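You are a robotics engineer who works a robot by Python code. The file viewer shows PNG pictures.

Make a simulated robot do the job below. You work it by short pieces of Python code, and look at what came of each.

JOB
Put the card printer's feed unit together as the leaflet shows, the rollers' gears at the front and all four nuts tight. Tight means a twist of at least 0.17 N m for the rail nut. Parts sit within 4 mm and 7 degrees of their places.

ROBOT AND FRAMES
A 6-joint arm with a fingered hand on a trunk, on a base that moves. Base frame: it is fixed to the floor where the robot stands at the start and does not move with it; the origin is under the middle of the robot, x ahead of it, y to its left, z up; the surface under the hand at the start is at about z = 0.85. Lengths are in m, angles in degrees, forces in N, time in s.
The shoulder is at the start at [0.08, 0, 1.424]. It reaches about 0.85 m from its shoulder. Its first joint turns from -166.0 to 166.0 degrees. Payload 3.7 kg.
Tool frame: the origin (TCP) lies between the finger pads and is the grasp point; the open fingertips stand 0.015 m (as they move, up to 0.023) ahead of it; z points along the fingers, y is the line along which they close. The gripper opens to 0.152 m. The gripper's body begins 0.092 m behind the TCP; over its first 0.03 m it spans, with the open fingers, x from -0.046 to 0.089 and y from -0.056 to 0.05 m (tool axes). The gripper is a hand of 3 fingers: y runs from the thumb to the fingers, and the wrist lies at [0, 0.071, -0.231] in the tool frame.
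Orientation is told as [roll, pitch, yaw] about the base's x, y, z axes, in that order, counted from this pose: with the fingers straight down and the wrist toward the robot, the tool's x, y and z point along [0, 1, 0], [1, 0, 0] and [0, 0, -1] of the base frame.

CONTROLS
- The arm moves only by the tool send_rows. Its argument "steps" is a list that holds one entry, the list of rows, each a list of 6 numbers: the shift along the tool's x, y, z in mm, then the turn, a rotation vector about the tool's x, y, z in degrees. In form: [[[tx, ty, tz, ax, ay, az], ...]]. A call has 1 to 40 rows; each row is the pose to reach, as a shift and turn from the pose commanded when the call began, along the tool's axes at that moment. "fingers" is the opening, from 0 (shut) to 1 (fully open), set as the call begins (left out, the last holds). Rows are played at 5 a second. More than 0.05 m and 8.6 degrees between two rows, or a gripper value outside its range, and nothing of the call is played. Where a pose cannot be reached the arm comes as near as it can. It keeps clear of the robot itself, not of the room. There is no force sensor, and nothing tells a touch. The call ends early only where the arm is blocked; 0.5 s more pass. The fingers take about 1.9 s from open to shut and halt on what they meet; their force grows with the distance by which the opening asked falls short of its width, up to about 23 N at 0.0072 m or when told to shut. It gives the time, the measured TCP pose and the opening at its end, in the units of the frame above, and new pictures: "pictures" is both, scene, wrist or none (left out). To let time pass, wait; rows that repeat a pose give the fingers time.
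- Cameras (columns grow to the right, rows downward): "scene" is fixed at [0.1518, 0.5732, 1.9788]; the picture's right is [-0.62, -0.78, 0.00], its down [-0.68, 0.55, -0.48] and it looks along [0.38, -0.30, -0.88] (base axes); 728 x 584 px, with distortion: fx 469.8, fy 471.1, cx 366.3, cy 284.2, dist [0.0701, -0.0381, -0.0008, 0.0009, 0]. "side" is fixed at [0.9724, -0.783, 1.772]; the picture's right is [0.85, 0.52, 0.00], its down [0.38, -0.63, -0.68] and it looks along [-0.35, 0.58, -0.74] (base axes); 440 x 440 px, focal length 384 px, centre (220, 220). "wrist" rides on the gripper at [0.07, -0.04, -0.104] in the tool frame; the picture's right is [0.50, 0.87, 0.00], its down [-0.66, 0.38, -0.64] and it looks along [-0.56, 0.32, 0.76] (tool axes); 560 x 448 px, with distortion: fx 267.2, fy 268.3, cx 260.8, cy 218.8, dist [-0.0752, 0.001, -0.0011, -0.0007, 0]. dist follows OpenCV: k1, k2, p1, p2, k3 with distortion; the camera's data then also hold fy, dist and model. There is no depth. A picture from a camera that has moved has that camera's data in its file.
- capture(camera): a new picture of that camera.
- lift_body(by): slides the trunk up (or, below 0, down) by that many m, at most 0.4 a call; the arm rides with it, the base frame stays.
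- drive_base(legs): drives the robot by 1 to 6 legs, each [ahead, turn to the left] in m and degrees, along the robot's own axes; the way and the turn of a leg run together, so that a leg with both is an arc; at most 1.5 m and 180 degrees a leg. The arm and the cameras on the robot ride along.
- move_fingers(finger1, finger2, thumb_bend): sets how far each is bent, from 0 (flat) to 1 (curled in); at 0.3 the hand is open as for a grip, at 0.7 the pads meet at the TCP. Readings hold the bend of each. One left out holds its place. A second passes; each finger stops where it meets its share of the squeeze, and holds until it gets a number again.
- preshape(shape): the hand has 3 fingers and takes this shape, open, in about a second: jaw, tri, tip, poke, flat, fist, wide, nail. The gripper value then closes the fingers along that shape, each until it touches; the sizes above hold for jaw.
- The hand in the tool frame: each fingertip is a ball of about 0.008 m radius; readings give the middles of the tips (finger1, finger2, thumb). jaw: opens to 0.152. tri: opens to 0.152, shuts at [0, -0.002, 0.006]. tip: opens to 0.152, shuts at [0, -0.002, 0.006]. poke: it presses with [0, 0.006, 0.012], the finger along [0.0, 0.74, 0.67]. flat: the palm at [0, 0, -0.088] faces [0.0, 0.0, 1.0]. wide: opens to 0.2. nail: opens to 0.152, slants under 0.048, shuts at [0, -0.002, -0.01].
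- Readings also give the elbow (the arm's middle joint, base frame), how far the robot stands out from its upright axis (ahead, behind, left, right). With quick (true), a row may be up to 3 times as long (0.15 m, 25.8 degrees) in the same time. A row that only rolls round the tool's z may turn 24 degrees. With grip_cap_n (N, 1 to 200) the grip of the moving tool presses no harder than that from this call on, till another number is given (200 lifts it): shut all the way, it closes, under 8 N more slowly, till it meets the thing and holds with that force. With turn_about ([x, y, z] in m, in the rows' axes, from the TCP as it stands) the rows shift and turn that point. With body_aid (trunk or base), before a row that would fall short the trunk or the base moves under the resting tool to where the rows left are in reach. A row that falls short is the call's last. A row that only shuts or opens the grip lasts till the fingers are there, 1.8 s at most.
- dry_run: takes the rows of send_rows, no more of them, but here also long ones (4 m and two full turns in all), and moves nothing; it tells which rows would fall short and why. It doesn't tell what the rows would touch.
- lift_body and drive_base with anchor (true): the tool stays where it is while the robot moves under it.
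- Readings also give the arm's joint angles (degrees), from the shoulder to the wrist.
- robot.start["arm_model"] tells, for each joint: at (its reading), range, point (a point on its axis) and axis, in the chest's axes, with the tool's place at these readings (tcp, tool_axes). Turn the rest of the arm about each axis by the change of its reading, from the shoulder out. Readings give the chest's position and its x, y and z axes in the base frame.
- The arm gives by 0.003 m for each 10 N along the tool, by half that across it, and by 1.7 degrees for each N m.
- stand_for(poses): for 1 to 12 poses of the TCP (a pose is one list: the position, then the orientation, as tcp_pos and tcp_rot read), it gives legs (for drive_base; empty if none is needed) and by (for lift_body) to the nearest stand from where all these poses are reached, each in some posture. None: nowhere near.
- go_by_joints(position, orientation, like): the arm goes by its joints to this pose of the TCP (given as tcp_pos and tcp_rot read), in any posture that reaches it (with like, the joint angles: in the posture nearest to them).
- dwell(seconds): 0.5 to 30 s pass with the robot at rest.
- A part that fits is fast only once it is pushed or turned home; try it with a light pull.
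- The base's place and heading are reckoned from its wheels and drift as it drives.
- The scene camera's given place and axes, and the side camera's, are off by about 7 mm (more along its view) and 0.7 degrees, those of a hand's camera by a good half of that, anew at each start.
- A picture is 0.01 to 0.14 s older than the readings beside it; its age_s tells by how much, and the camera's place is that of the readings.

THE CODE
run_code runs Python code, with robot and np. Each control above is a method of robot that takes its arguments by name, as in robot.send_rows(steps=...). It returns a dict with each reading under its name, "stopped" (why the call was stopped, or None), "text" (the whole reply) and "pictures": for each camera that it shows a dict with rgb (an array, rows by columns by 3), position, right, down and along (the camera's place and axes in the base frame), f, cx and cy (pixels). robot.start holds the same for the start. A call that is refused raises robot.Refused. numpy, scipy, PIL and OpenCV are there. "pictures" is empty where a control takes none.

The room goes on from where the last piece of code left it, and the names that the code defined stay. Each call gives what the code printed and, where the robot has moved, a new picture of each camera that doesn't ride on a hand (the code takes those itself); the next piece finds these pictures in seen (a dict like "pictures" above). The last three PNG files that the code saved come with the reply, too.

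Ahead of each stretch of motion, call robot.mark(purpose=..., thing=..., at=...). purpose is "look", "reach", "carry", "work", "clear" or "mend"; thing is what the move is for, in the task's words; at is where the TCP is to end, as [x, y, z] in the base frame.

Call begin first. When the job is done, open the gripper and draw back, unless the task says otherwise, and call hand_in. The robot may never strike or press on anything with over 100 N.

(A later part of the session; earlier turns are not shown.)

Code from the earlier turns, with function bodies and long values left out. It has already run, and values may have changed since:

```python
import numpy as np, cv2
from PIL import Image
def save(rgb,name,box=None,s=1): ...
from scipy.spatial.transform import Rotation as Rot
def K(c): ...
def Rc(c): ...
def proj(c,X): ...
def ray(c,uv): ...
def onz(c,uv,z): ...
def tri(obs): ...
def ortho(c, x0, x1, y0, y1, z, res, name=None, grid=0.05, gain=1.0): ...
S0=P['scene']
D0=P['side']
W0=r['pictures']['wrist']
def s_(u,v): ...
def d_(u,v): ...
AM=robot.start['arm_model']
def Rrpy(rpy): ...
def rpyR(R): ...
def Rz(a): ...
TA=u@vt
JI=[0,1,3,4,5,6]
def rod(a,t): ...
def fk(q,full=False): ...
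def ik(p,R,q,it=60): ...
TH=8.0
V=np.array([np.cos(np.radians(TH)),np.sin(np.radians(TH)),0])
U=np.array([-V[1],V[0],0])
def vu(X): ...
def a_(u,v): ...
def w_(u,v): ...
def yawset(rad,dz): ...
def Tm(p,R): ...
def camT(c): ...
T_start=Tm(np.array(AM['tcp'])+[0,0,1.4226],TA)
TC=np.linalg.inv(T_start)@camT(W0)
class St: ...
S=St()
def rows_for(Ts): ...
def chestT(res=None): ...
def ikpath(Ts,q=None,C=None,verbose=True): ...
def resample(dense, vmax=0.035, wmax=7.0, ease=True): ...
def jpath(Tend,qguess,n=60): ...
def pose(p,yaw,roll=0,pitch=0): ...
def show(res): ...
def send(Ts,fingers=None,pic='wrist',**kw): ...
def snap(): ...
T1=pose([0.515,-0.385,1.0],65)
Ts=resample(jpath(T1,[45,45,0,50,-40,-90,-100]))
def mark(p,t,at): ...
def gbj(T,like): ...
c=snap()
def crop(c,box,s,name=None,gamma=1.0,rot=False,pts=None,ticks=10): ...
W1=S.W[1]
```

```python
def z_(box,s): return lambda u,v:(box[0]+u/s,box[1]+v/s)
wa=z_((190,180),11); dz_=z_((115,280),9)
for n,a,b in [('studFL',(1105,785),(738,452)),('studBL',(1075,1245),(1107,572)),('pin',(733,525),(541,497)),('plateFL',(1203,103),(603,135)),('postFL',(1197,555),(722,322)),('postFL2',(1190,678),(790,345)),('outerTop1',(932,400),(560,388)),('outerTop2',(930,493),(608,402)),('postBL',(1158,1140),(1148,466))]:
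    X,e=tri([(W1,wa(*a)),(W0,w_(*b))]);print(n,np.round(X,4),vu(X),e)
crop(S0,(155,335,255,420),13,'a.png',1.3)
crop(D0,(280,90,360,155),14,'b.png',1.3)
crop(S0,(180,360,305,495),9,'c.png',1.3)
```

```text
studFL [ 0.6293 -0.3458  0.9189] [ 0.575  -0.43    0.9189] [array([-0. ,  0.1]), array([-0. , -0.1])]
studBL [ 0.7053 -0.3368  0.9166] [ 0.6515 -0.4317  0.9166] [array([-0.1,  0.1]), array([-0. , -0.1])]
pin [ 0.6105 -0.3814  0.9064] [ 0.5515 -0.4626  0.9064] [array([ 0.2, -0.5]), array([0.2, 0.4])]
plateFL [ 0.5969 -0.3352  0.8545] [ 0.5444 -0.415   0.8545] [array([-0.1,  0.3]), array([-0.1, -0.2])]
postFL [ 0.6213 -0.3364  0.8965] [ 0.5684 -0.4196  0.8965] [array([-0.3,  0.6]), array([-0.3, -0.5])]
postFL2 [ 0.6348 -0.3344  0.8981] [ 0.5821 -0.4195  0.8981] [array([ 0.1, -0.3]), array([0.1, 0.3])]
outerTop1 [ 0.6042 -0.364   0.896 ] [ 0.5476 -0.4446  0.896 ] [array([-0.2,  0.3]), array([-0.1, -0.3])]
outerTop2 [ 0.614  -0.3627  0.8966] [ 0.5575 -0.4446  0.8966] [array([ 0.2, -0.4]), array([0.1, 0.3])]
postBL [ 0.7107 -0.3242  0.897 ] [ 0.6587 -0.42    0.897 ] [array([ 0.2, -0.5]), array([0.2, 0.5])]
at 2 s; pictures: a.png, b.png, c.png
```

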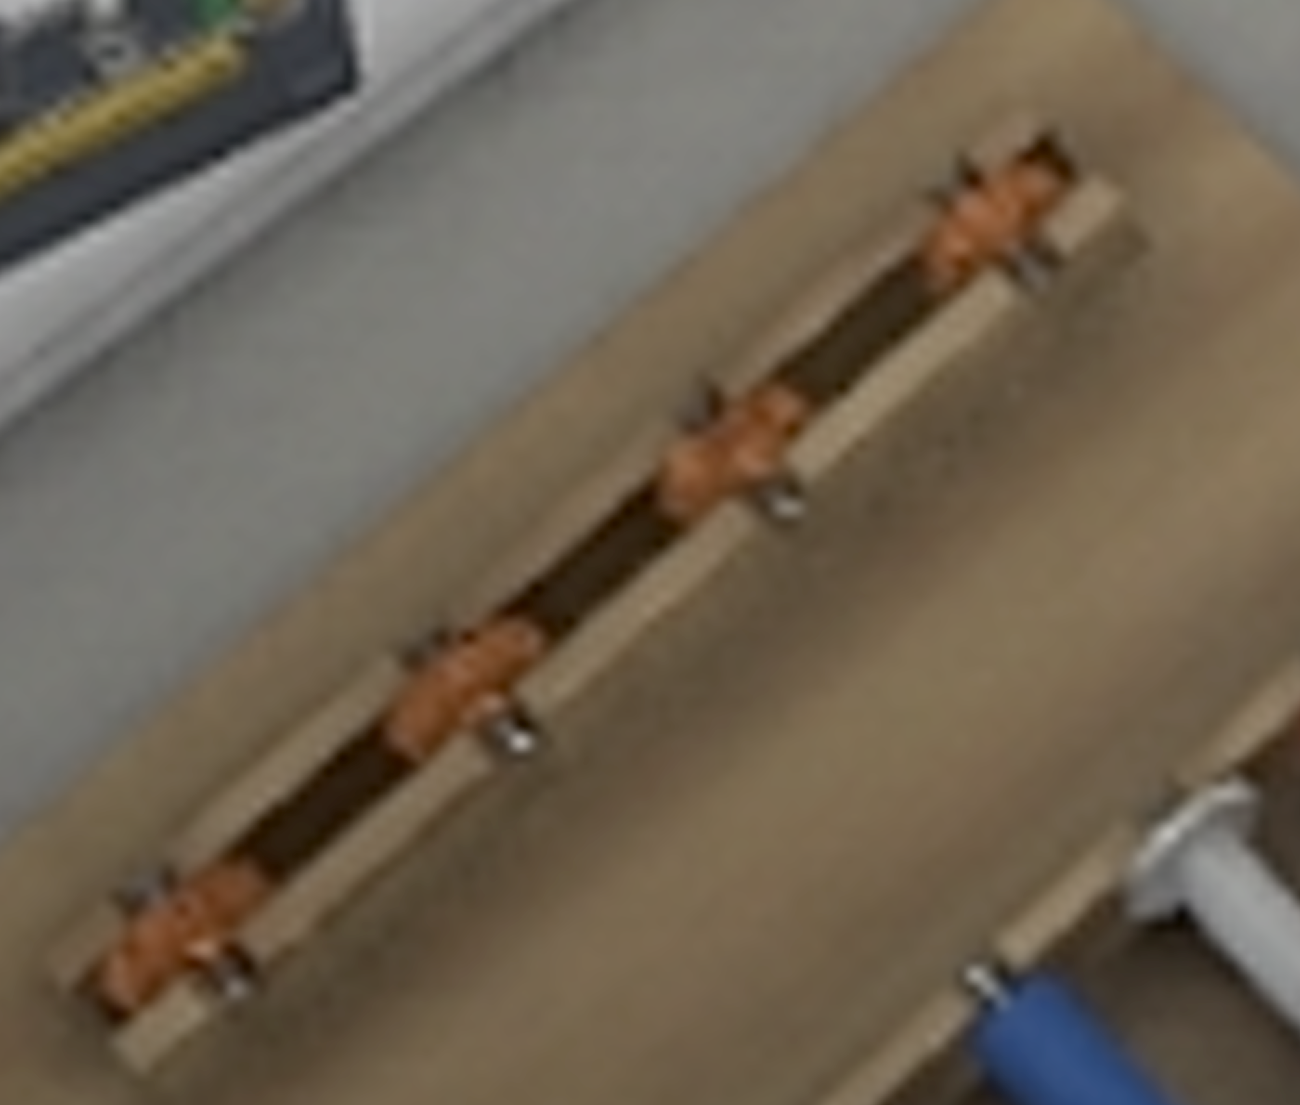

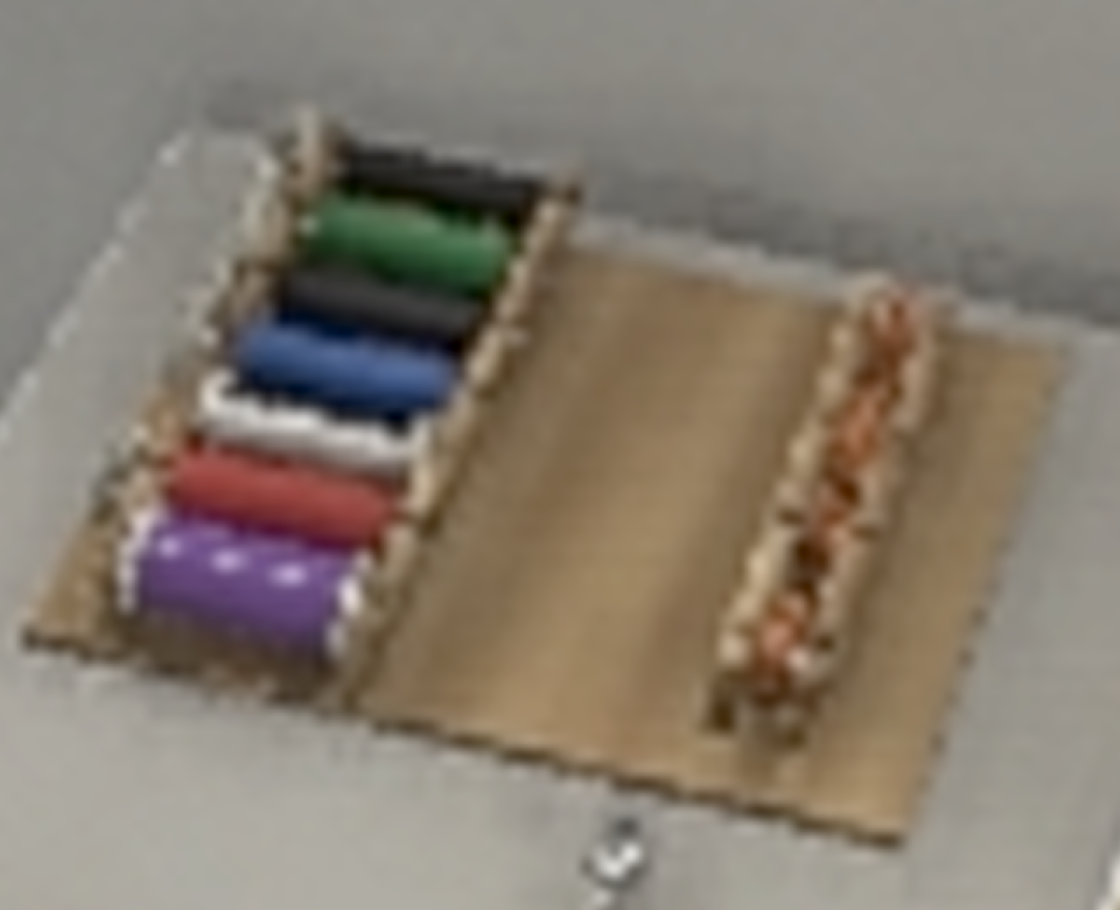

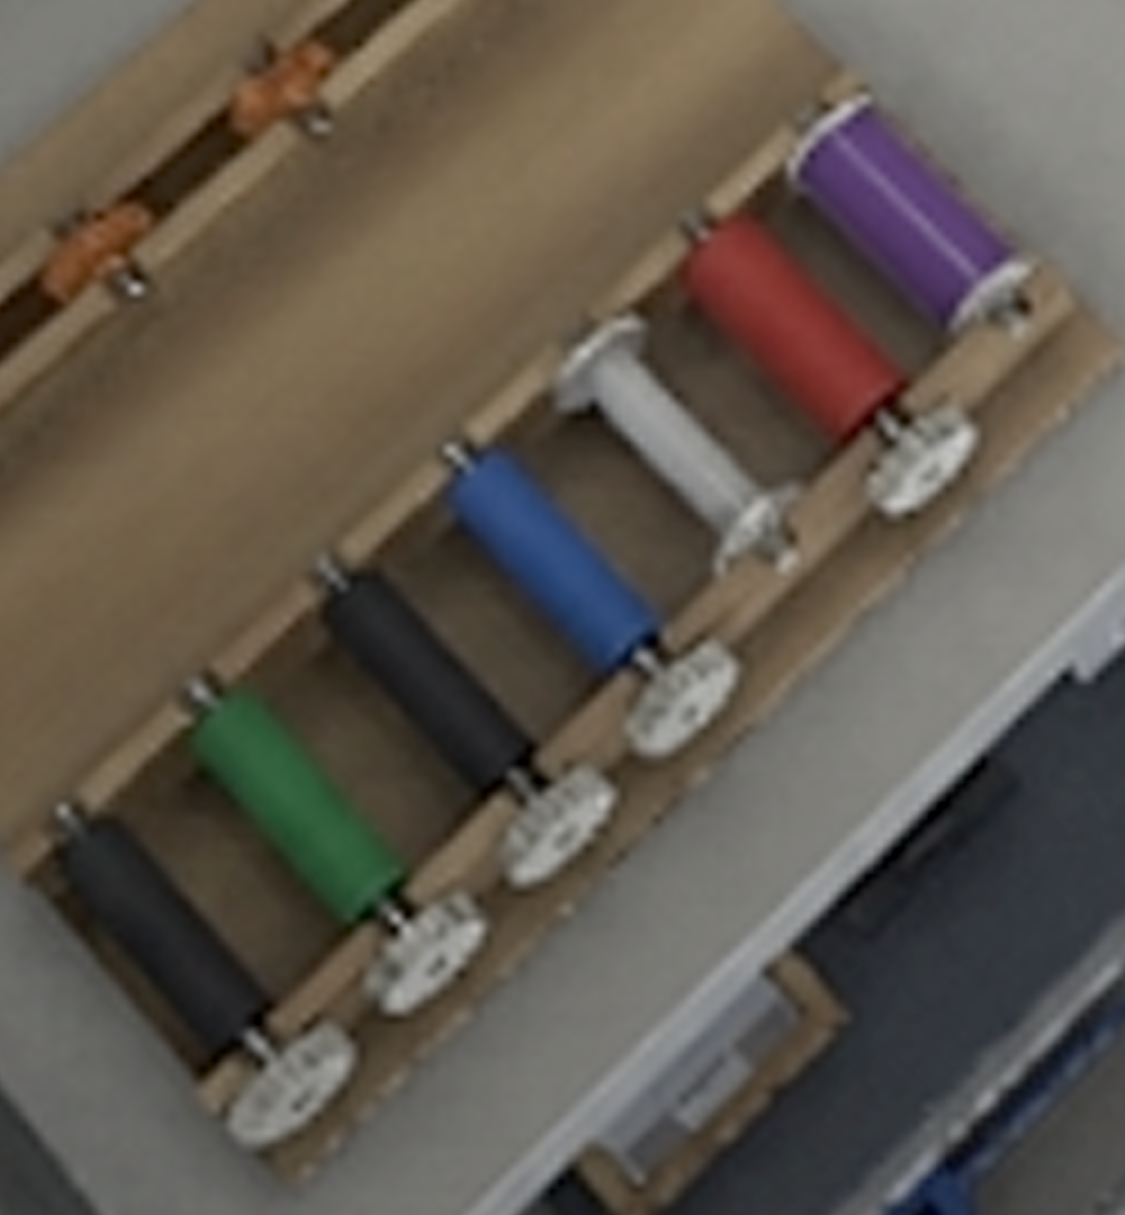

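```python
print(S.last['stands out'])
def W_(v,u,z): return V*v+U*u+np.array([0,0,z])
def Rt(yaw,tilt=0,tilty=0):
    # yaw relative to table v; tilt about tool x (positive lifts the thumb side)
    return Rrpy([0,0,yaw+TH])@Rot.from_euler('x',tilt,degrees=True).as_matrix()@Rot.from_euler('y',tilty,degrees=True).as_matrix()
def chest_at(v,u,h,z): return Tm(W_(v,u,z),Rz(h+TH))
print('thumb z',(Rt(-90,10)@[0,-0.084,0])[2],'wrist',vu(Rt(-90,10)@[0,0.071,-0.231]))
def test(C,T,q=[80,50,0,50,45,-85,100]):
    D=np.linalg.inv(C)@T; q,e=ik(D[:3,3],D[:3,:3],q,200); return np.round(q[JI]).astype(int).tolist(),round(e,4)
for zs in [1.28,1.31,1.34]:
    print('shoulder',zs)
    for z in (0.895,0.965):
        print(' idler',z,test(chest_at(0.195,0.30,84,zs),Tm(W_(0.771,0.475,z),Rt(-90,10))),test(chest_at(0.205,0.42,84,zs),Tm(W_(0.771,0.655,z),Rt(-90,10))))
        for ub in (-0.72,-0.82):
            print('   frame',z,ub,test(chest_at(0.09,ub,84,zs),Tm(W_(0.563,-0.49,z),Rt(-90,10))))
```

```text
[0.608, 0.268, 0.304, 0.474]
thumb z 0.014586446924022148 wrist [ 0.     -0.11    0.2152]
shoulder 1.28
 idler 0.895 ([85, 57, 39, 50, -94, 93], np.float64(0.0)) ([79, 54, 45, 50, -92, 99], np.float64(0.0))
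   frame 0.895 -0.72 ([79, 34, 84, 52, -104, 115], np.float64(0.0))
   frame 0.895 -0.82 ([67, 37, 78, 47, -94, 120], np.float64(0.0))
 idler 0.965 ([85, 58, 50, 52, -103, 103], np.float64(0.0)) ([79, 56, 55, 51, -100, 109], np.float64(0.0))
   frame 0.965 -0.72 ([79, 39, 91, 55, -111, 125], np.float64(0.0))
   frame 0.965 -0.82 ([67, 42, 85, 49, -102, 128], np.float64(0.0))
shoulder 1.31
 idler 0.895 ([85, 58, 28, 50, -89, 86], np.float64(0.0)) ([79, 54, 37, 50, -87, 94], np.float64(0.0))
   frame 0.895 -0.72 ([79, 32, 81, 51, -101, 111], np.float64(0.0))
   frame 0.895 -0.82 ([67, 36, 74, 47, -91, 116], np.float64(0.0))
 idler 0.965 ([85, 57, 46, 51, -100, 99], np.float64(0.0)) ([79, 55, 52, 50, -97, 105], np.float64(0.0))
   frame 0.965 -0.72 ([79, 37, 88, 54, -108, 121], np.float64(0.0))
   frame 0.965 -0.82 ([67, 40, 82, 48, -99, 125], np.float64(0.0))
shoulder 1.34
 idler 0.895 ([85, 60, 18, 50, -83, 80], np.float64(0.0124)) ([79, 58, 23, 51, -80, 86], np.float64(0.0))
   frame 0.895 -0.72 ([79, 31, 76, 50, -97, 106], np.float64(0.0))
   frame 0.895 -0.82 ([67, 35, 69, 47, -87, 112], np.float64(0.0))
 idler 0.965 ([85, 56, 41, 50, -96, 95], np.float64(0.0)) ([79, 54, 47, 50, -93, 101], np.float64(0.0))
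   frame 0.965 -0.72 ([79, 35, 86, 52, -105, 117], np.float64(0.0))
   frame 0.965 -0.82 ([67, 38, 79, 47, -95, 121], np.float64(0.0))
at 2 s; pictures: none, as the robot has not moved
```

```python
p,R=fk(np.array(S.last['joint angles'])); print(p,rpyR(R),S.last['chest position'],S.last['trunk travel left (down, up)'],S.last['chest axes'])
print(S.last['text'])
for uv in [(250,389),(600,384),(900,379),(1000,377)]:
    print(vu(onz(W1,(uv[0]/2.5-0.3,uv[1]/2.5-0.3),0.847)))
Tmid=pose([0.50,-0.42,1.02],-5,0,-12)
Tdrv_rel=np.linalg.inv(Tm(W_(0.18,0.27,0),Rz(84+TH)))@Tm(W_(0.765,0.475,1.13),Rt(-90,10))
print(Tdrv_rel[:3,3],rpyR(Tdrv_rel[:3,:3]))
d=jpath(Tdrv_rel,[80,55,0,50,50,-100,100])
for T in resample(d): print(np.round(T[:3,3],3),np.round(rpyR(T[:3,:3])))
```

```text
[ 0.51446524 -0.38569128 -0.42110677] [-5.15196979e-02 -2.07475500e-01  6.48447343e+01] [0.0004, -0.0004, 1.421] [-0.784, 0.056] [[1.0, 0.0, 0.0], [0.0, 1.0, 0.0001], [0.0, -0.0001, 1.0]]
time_s: 2.0
tcp_pos: [0.5155, -0.3857, 1.0011]
tcp_rot: [0.1, -0.2, 64.9]
opening: 0.1518
shape: jaw
bend: [0.3, 0.3, 0.3]
fingertips: [[0.0736, 0.0424, 0.0056], [-0.0726, 0.0421, 0.0061], [0.0004, -0.0837, 0.0063]]
joint angles: [34.8, 56.0, 0.0, 35.4, -39.3, -84.9, -98.3]
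elbow: [0.3299, -0.1742, 1.2618]
trunk travel left (down, up): [-0.784, 0.056]
robot x, y, heading: [0.0024, -0.0023, -0.0]
stands out: [0.608, 0.268, 0.304, 0.474]
chest position: [0.0004, -0.0004, 1.421]
chest axes: [[1.0, 0.0, 0.0], [0.0, 1.0, 0.0001], [0.0, -0.0001, 1.0]]
[ 0.4922 -0.6288  0.847 ]
[ 0.5004 -0.4779  0.847 ]
[ 0.5044 -0.3516  0.847 ]
[ 0.5052 -0.3082  0.847 ]
[ 0.26502614 -0.56036697  1.13      ] [   0.   10. -174.]
jpath [  82.   62.    0.   47.   51. -101.  106.] 0.0
[ 0.518 -0.388  1.   ] [-2. -1. 62.]
[ 0.523 -0.395  1.001] [-5. -4. 57.]
[ 0.528 -0.402  1.003] [-8. -6. 52.]
[ 0.532 -0.41   1.006] [-11.  -9.  47.]
[ 0.535 -0.419  1.009] [-14. -13.  41.]
[ 0.538 -0.429  1.013] [-16. -16.  36.]
[ 0.539 -0.44   1.018] [-17. -19.  31.]
[ 0.54  -0.451  1.023] [-18. -23.  25.]
[ 0.539 -0.462  1.028] [-19. -26.  20.]
[ 0.538 -0.474  1.033] [-19. -29.  14.]
[ 0.535 -0.486  1.039] [-19. -33.   8.]
[ 0.53  -0.498  1.045] [-18. -36.   1.]
[ 0.525 -0.511  1.05 ] [-17. -39.  -6.]
[ 0.518 -0.523  1.055] [-14. -41. -14.]
[ 0.511 -0.534  1.06 ] [-12. -44. -22.]
[ 0.502 -0.546  1.065] [ -8. -45. -30.]
[ 0.492 -0.556  1.069] [ -4. -47. -39.]
[ 0.482 -0.566  1.073] [  0. -47. -49.]
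[ 0.47  -0.576  1.077] [  5. -47. -58.]
[ 0.458 -0.584  1.08 ] [  9. -47. -68.]
[ 0.446 -0.592  1.082] [ 13. -45. -77.]
[ 0.433 -0.598  1.085] [ 17. -43. -85.]
[ 0.419 -0.603  1.087] [ 20. -41. -93.]
[ 0.406 -0.608  1.088] [  22.  -38. -101.]
[ 0.392 -0.611  1.09 ] [  24.  -35. -108.]
[ 0.379 -0.612  1.091] [  25.  -32. -114.]
[ 0.366 -0.613  1.092] [  25.  -28. -121.]
[ 0.354 -0.612  1.093] [  25.  -24. -126.]
[ 0.342 -0.611  1.095] [  24.  -20. -132.]
[ 0.33  -0.608  1.096] [  23.  -16. -137.]
[ 0.319 -0.604  1.098] [  22.  -12. -142.]
[ 0.309 -0.6    1.101] [  20.   -8. -147.]
[ 0.299 -0.594  1.104] [  17.   -5. -152.]
[ 0.291 -0.587  1.108] [  14.   -1. -156.]
[ 0.283 -0.58   1.113] [  11.    3. -161.]
[ 0.275 -0.573  1.119] [   7.    6. -166.]
[ 0.268 -0.565  1.126] [   2.    9. -171.]
[ 0.265 -0.56   1.13 ] [   0.   10. -174.]
at 2 s; pictures: none, as the robot has not moved
```

```python
def fakecam(T):
    C=T@TC; c=dict(W0); c.update(position=C[:3,3],right=C[:3,0],down=C[:3,1],along=C[:3,2]); return c
studs=[W_(0.575,-0.43,0.918),W_(0.6515,-0.4317,0.918),W_(0.5685,-0.72,0.918),W_(0.645,-0.722,0.918),W_(0.735,-0.325,0.857),W_(0.823,-0.605,0.852)]
Ts=resample(d)
for i,T in enumerate(Ts[:24]): print(i,np.round(proj(fakecam(T),np.array(studs))).astype(int).tolist())
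print(robot.dry_run(steps=[rows_for(Ts)])['text'])
```

```text
0 [[298, 242], [297, 286], [37, 254], [73, 293], [361, 278], [201, 313]]
1 [[315, 225], [316, 267], [62, 254], [100, 287], [381, 254], [224, 297]]
2 [[331, 205], [335, 247], [86, 252], [125, 280], [402, 229], [245, 281]]
3 [[348, 183], [354, 225], [109, 248], [149, 272], [423, 201], [265, 263]]
4 [[364, 158], [373, 201], [131, 242], [172, 262], [445, 171], [285, 245]]
5 [[380, 130], [392, 174], [152, 234], [193, 251], [467, 136], [304, 226]]
6 [[396, 98], [412, 144], [171, 225], [213, 238], [489, 97], [322, 205]]
7 [[412, 61], [431, 109], [190, 215], [232, 224], [512, 52], [339, 182]]
8 [[426, 19], [451, 70], [207, 203], [250, 209], [531, 3], [356, 157]]
9 [[438, -30], [469, 24], [224, 189], [267, 192], [-10000, -10000], [373, 129]]
10 [[445, -83], [484, -27], [239, 174], [283, 173], [-10000, -10000], [389, 98]]
11 [[-10000, -10000], [490, -79], [253, 157], [298, 153], [-10000, -10000], [405, 62]]
12 [[-10000, -10000], [-10000, -10000], [266, 138], [312, 130], [-10000, -10000], [419, 22]]
13 [[-10000, -10000], [-10000, -10000], [277, 117], [325, 104], [-10000, -10000], [430, -22]]
14 [[-10000, -10000], [-10000, -10000], [288, 94], [336, 75], [-10000, -10000], [438, -70]]
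15 [[-10000, -10000], [-10000, -10000], [296, 68], [346, 43], [-10000, -10000], [-10000, -10000]]
16 [[-10000, -10000], [-10000, -10000], [303, 39], [354, 6], [-10000, -10000], [-10000, -10000]]
17 [[-10000, -10000], [-10000, -10000], [307, 8], [359, -33], [-10000, -10000], [-10000, -10000]]
18 [[-10000, -10000], [-10000, -10000], [308, -27], [360, -76], [-10000, -10000], [-10000, -10000]]
19 [[-10000, -10000], [-10000, -10000], [305, -63], [355, -119], [-10000, -10000], [-10000, -10000]]
20 [[-10000, -10000], [-10000, -10000], [297, -100], [-10000, -10000], [-10000, -10000], [-10000, -10000]]
21 [[-10000, -10000], [-10000, -10000], [285, -135], [-10000, -10000], [-10000, -10000], [-10000, -10000]]
22 [[-10000, -10000], [-10000, -10000], [-10000, -10000], [-10000, -10000], [-10000, -10000], [-10000, -10000]]
23 [[-10000, -10000], [-10000, -10000], [-10000, -10000], [-10000, -10000], [-10000, -10000], [-10000, -10000]]
would fall short: row 28, 29, 30, 31, 32, 33, 34, 35, 36, 37, 38 (row 28: the arm is stretched; short by 0.01 m and 321.0 degrees; another posture of the arm reaches the last pose; with body_aid the robot looks for a place from which the rows are in reach)
fingertips at the last pose, as now bent (base frame): [[0.233, -0.637, 1.117], [0.217, -0.492, 1.117], [0.348, -0.552, 1.139]]
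at 2 s; pictures: scene, side
```

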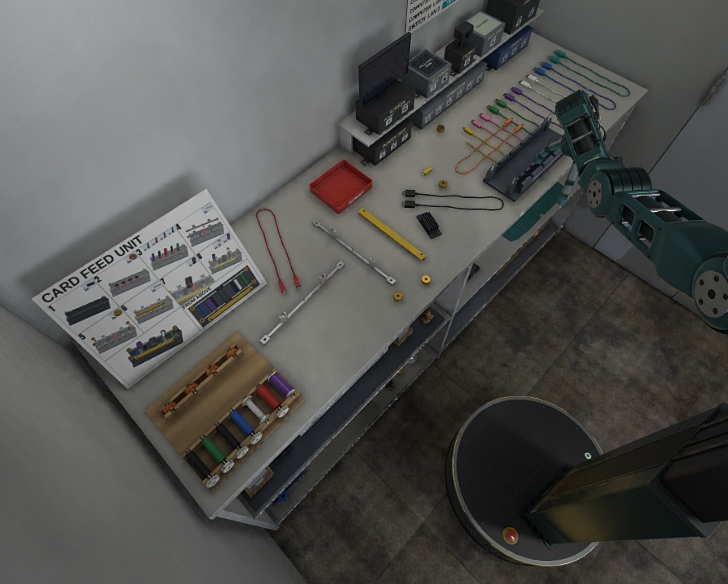

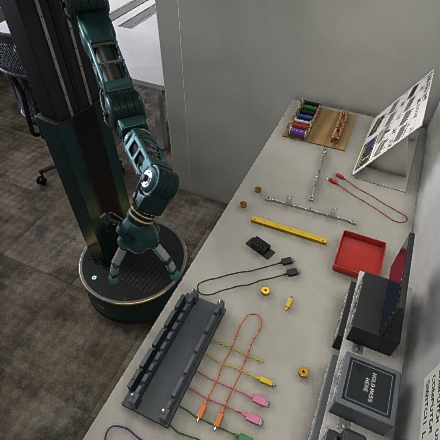

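```python
mark('reach','idler gear',Tdrv_rel[:3,3])
c=send(Ts[:8])
save(c['rgb'],'a.png',None,2.5)
gbj(Tdrv_rel,[82,62,0,47,51,-101,106])
c=snap()
save(c['rgb'],'b.png',None,2)
print(S.last['stands out'])
```

```text
{'stopped': None, 'time_s': 4.1, 'tcp_pos': [0.5407, -0.4499, 1.0227], 'tcp_rot': [-18.1, -22.7, 25.3], 'opening': 0.1518, 'bend': [0.3, 0.3, 0.3], 'joint angles': [43.7, 57.1, 0.0, 37.9, -22.2, -88.3, -59.9], 'robot x, y, heading': [0.0024, -0.0023, -0.0], 'chest position': [0.0005, -0.0004, 1.4209]}
pic 2 tcp(cam) [ 0.5401 -0.4507  1.0228] [-18.23 -22.7   25.23] cmd [ 0.5399 -0.4506  1.0228] [-18.37 -22.57  25.33]
{'stopped': None, 'time_s': 7.9, 'tcp_pos': [0.2648, -0.5605, 1.1286], 'tcp_rot': [0.0, 10.0, -173.9], 'opening': 0.1518, 'bend': [0.3, 0.3, 0.3], 'joint angles': [82.4, 62.0, 0.0, 47.0, 51.3, -101.0, 105.6], 'robot x, y, heading': [0.0024, -0.0023, -0.0], 'chest position': [0.0004, -0.0006, 1.4209]}
pic 3 tcp(cam) [ 0.2646 -0.5596  1.129 ] [ 3.0000e-02  1.0070e+01 -1.7385e+02] cmd [ 0.265  -0.5604  1.13  ] [   0.   10. -174.]
[0.36, 0.268, 0.304, 0.654]
at 8 s; pictures: scene, side, a.png, b.png
```

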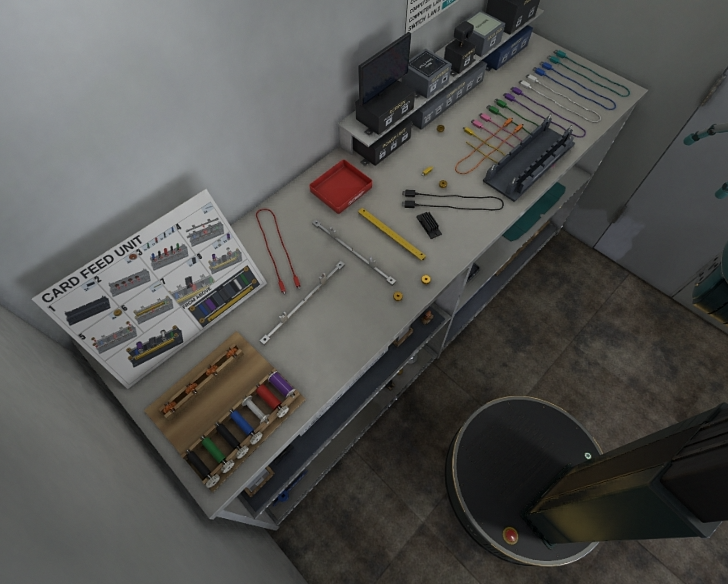

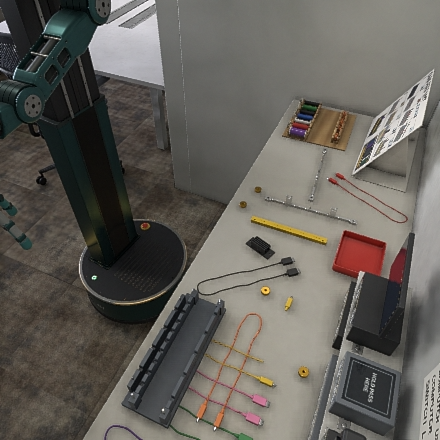

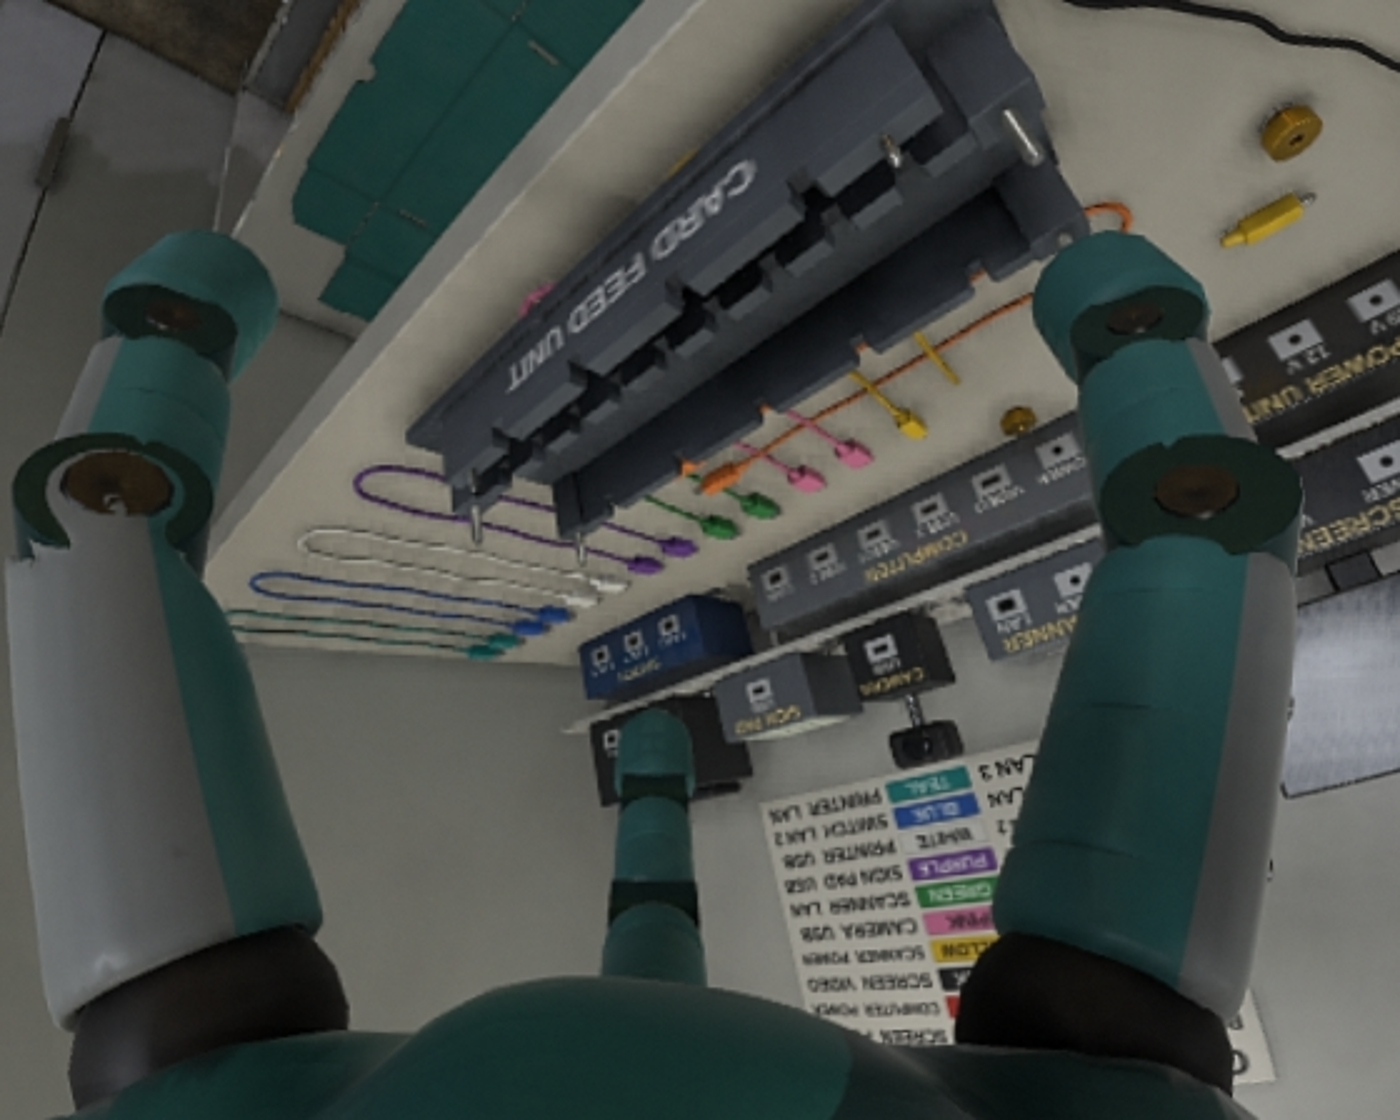

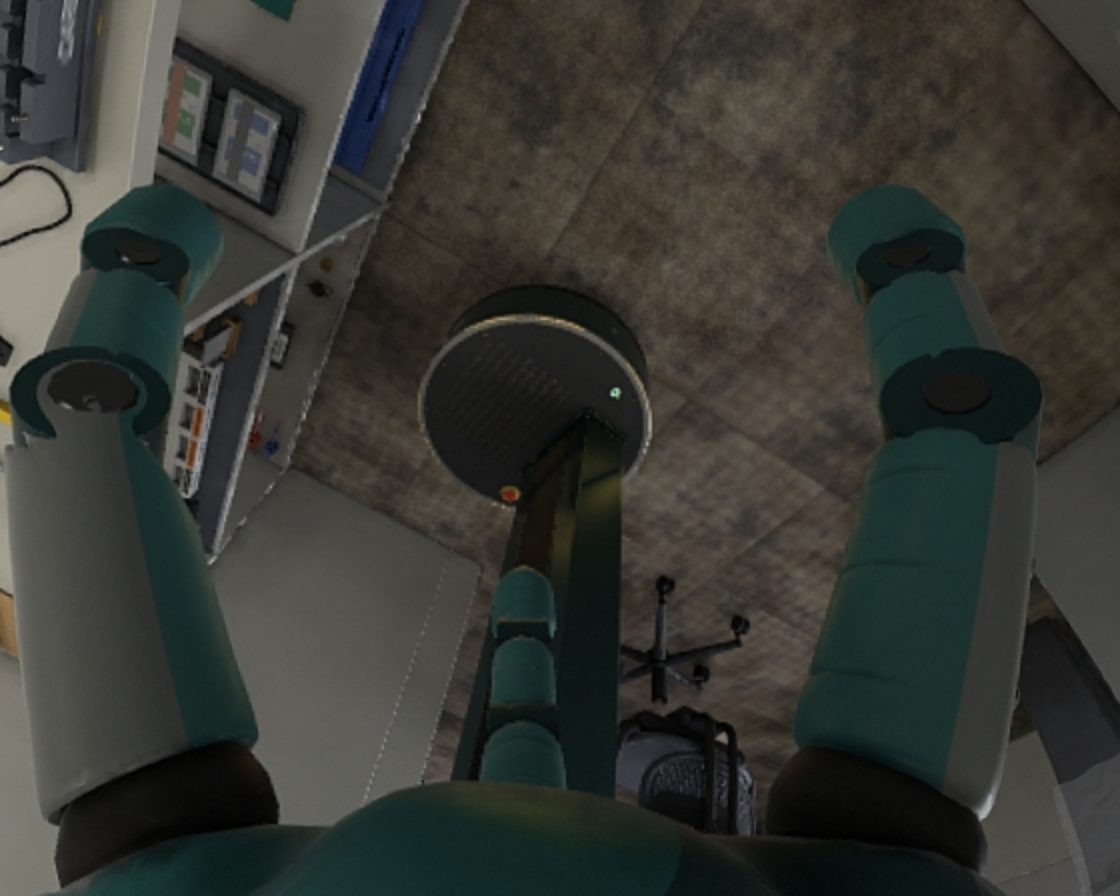

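```python
def toolcam(c,TCx=None):
    C=TC if TCx is None else TCx
    k=dict(c); k.update(position=C[:3,3],right=C[:3,0],down=C[:3,1],along=C[:3,2]); return k
def ballring(c,X,r,n=40):
    v=X-c['position']; dd=np.linalg.norm(v); v=v/dd; a=np.cross(v,[0.3,0.5,0.8]);a/=np.linalg.norm(a);b=np.cross(v,a)
    t=np.linspace(0,2*np.pi,n)[:,None]
    return X-v*r*r/dd+r*np.sqrt(1-(r/dd)**2)*(np.cos(t)*a+np.sin(t)*b)
k=toolcam(S.W[3])
tips=np.array([[0.0728,0.042,0.006],[-0.0728,0.042,0.006],[0,-0.084,0.006]])
rings=[ballring(k,X,0.008) for X in tips]
a=crop(k,(0,80,130,240),5,None,1.4,pts=rings); b=crop(k,(400,80,530,240),5,None,1.4,pts=rings); cc=crop(k,(230,260,294,420),5,None,1.4,pts=rings)
Image.fromarray(np.hstack([a,cc,b])).save('a.png')
W2=S.W[2]
crop(W2,(290,0,560,200),6,'b.png',1.4)
crop(W2,(150,130,390,300),7,'c.png',1.4)
```

```text
at 8 s; pictures: a.png, b.png, c.png
```

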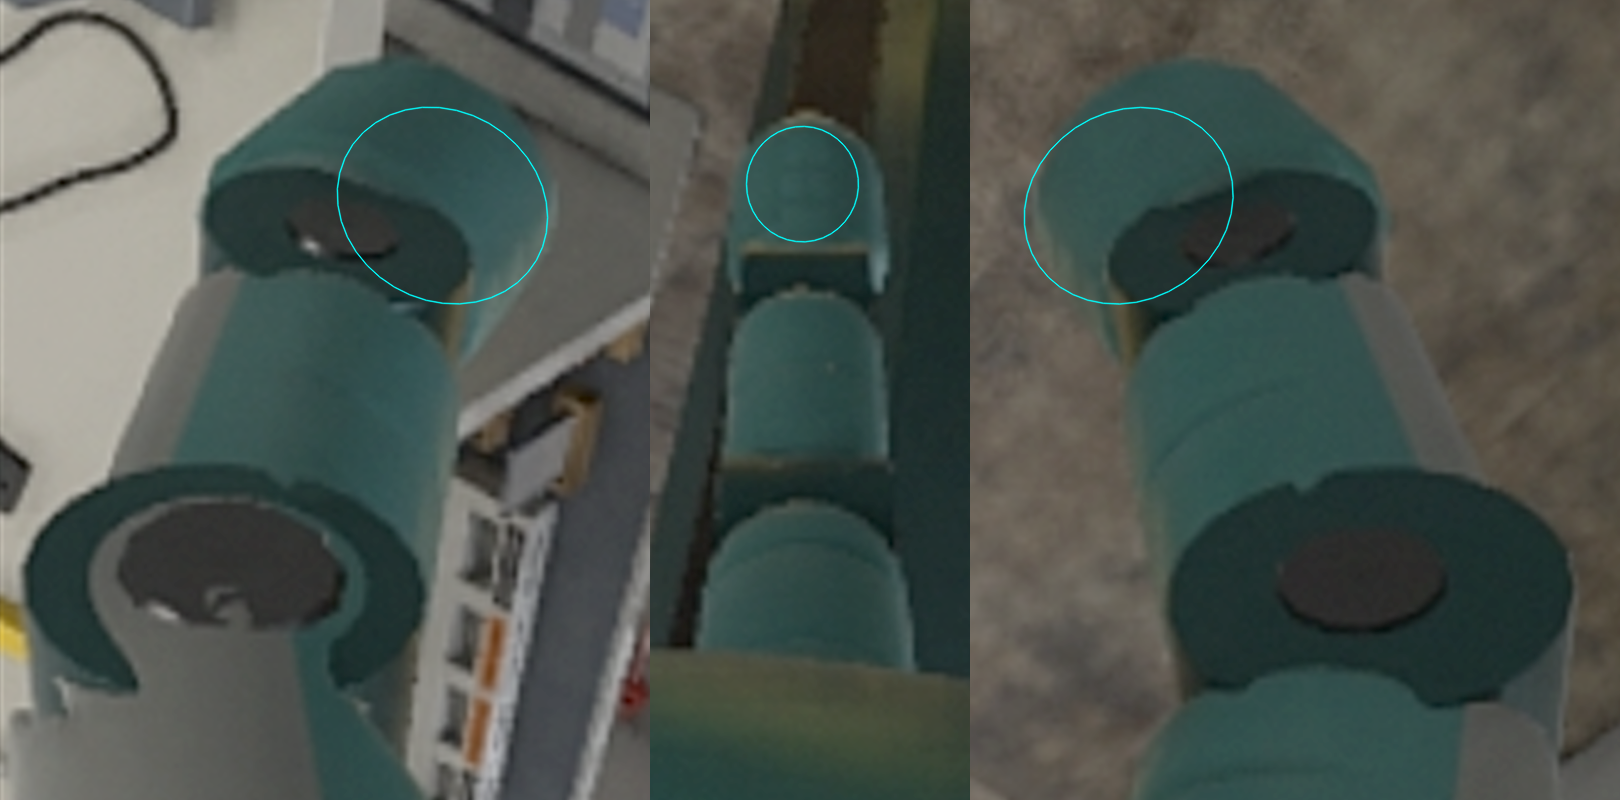

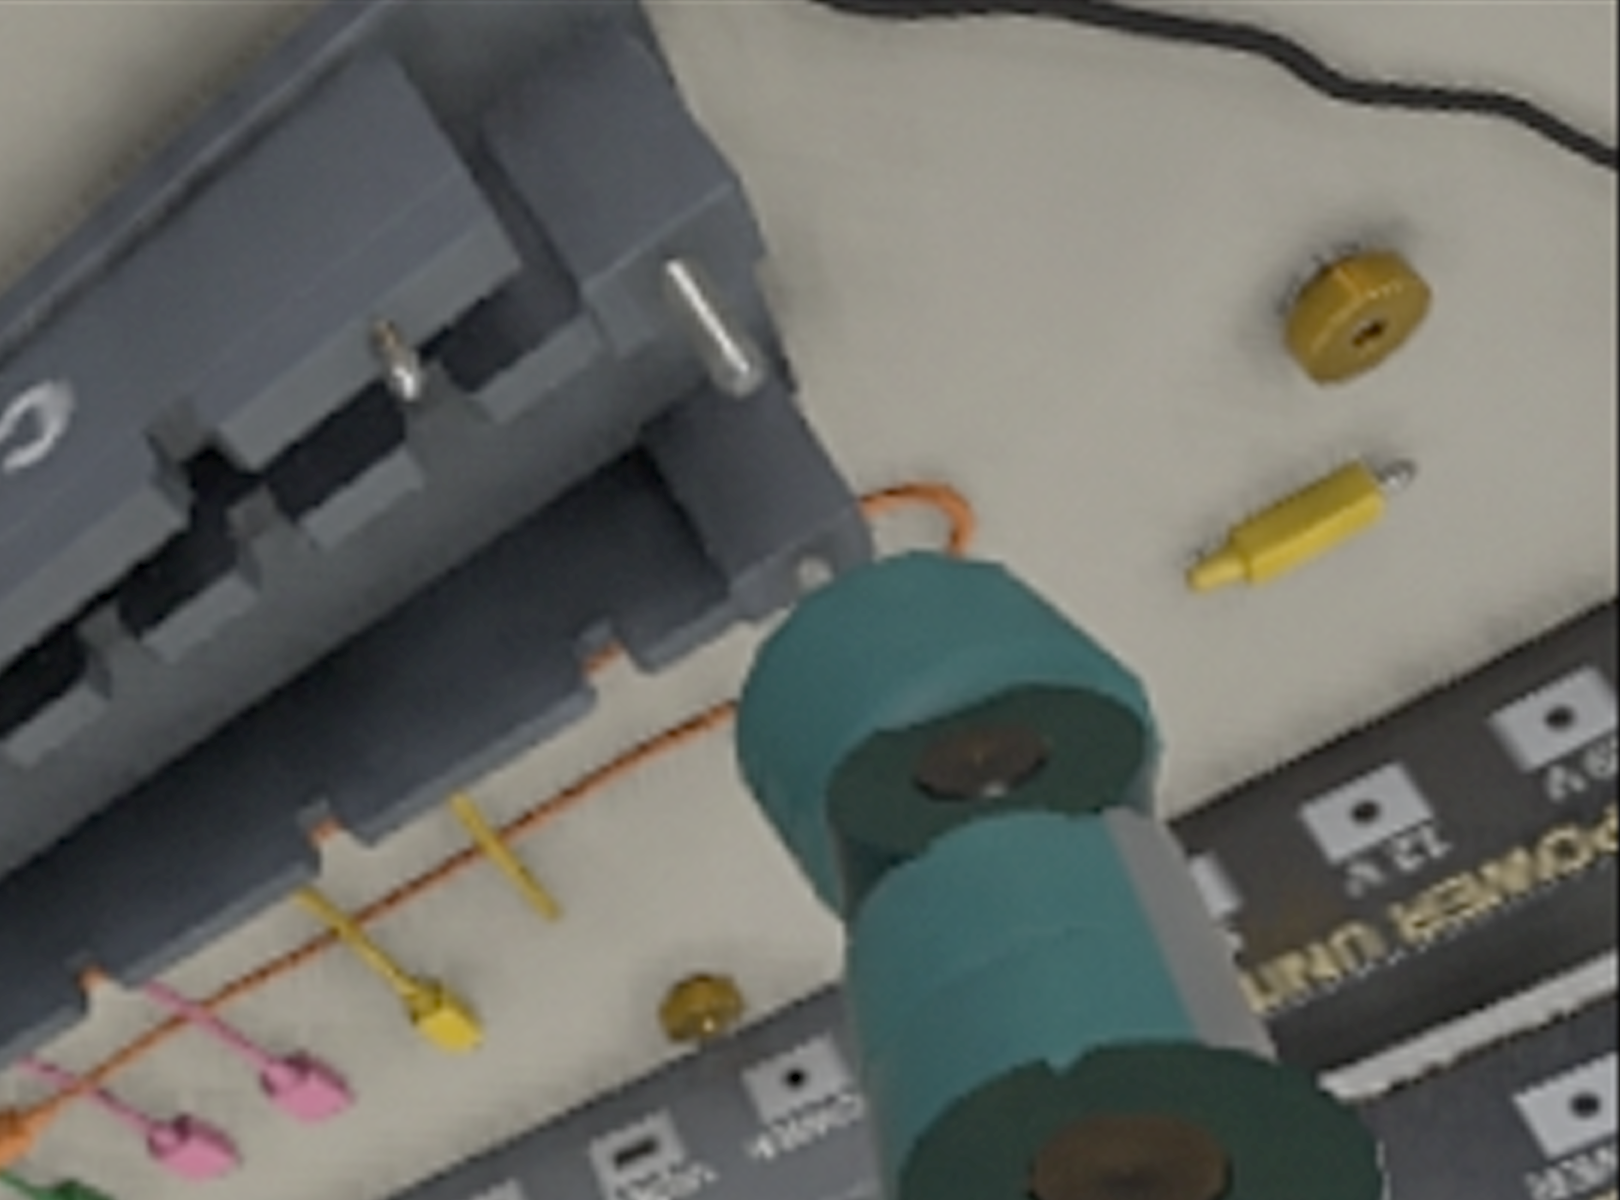

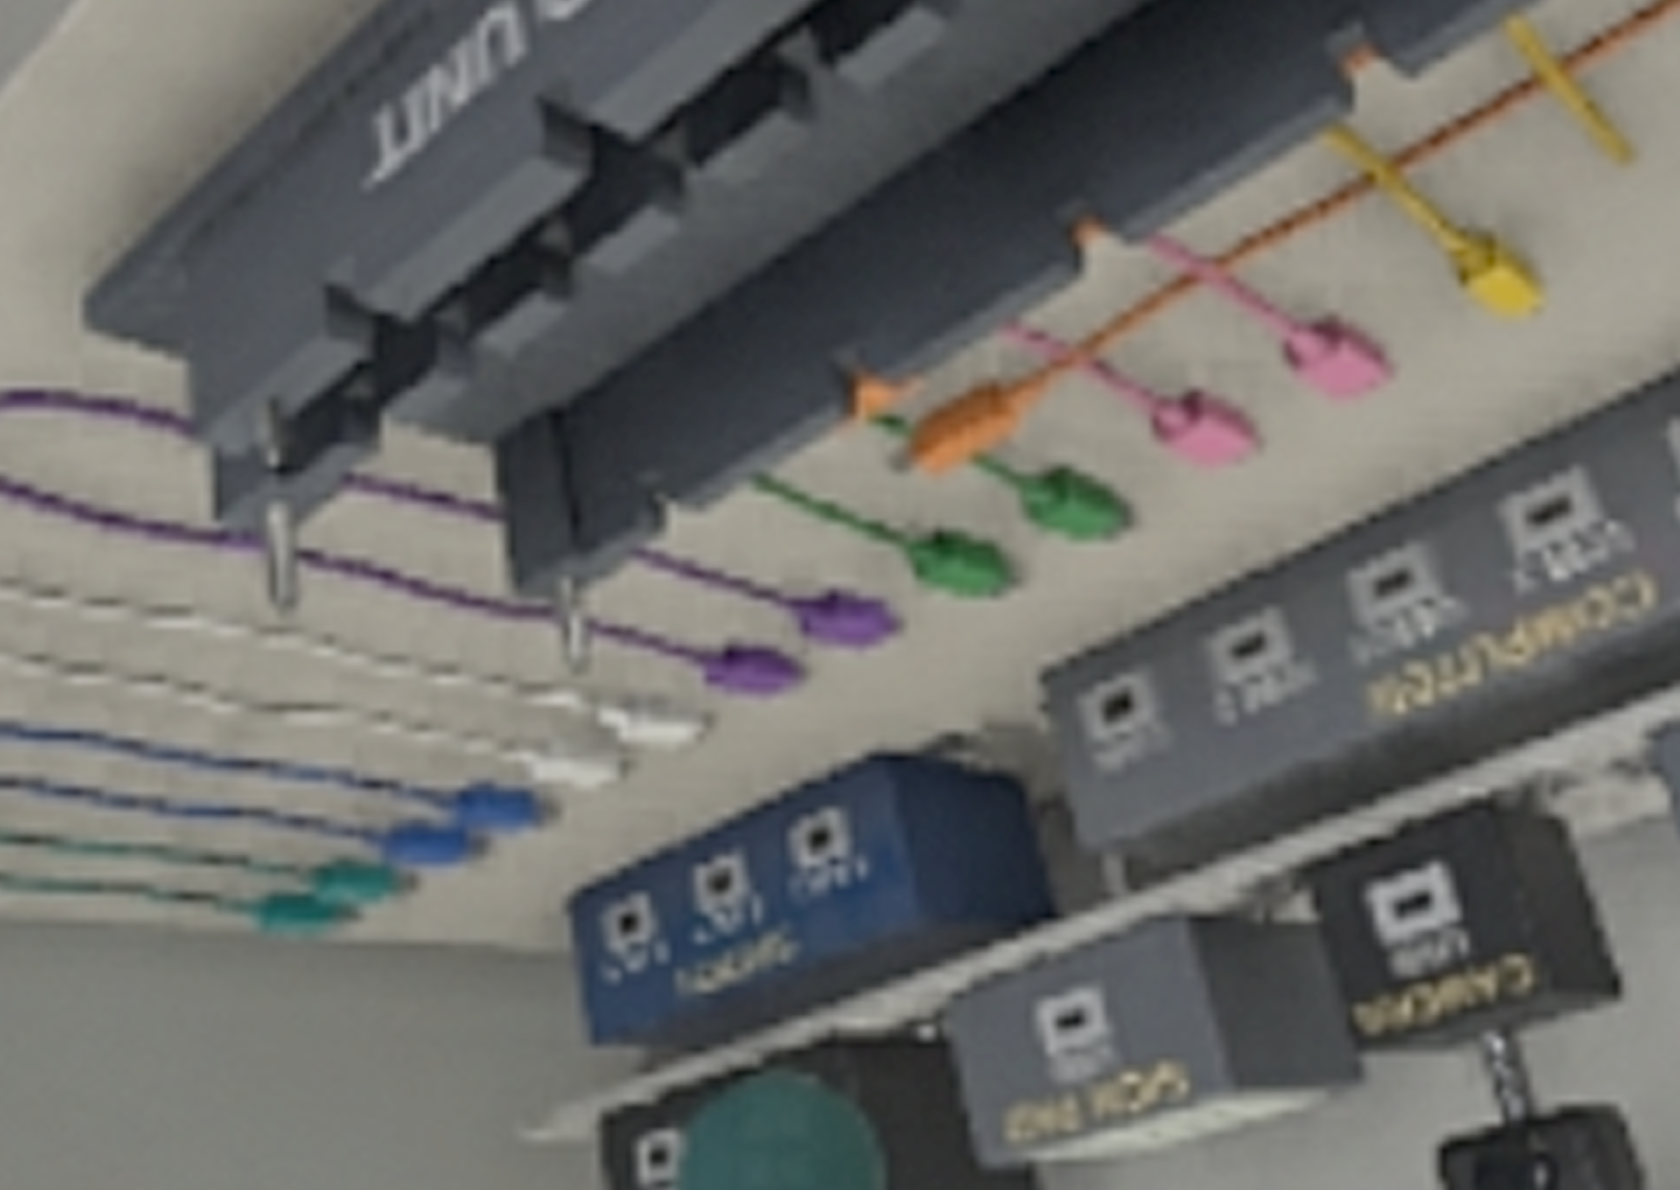

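```python
crop(W1,(110,270,400,425),6,'a.png',1.4)
crop(W0,(290,150,560,420),5,'b.png',1.4)
crop(S0,(345,0,625,215),6,'c.png',1.4)
```

```text
at 8 s; pictures: a.png, b.png, c.png
```

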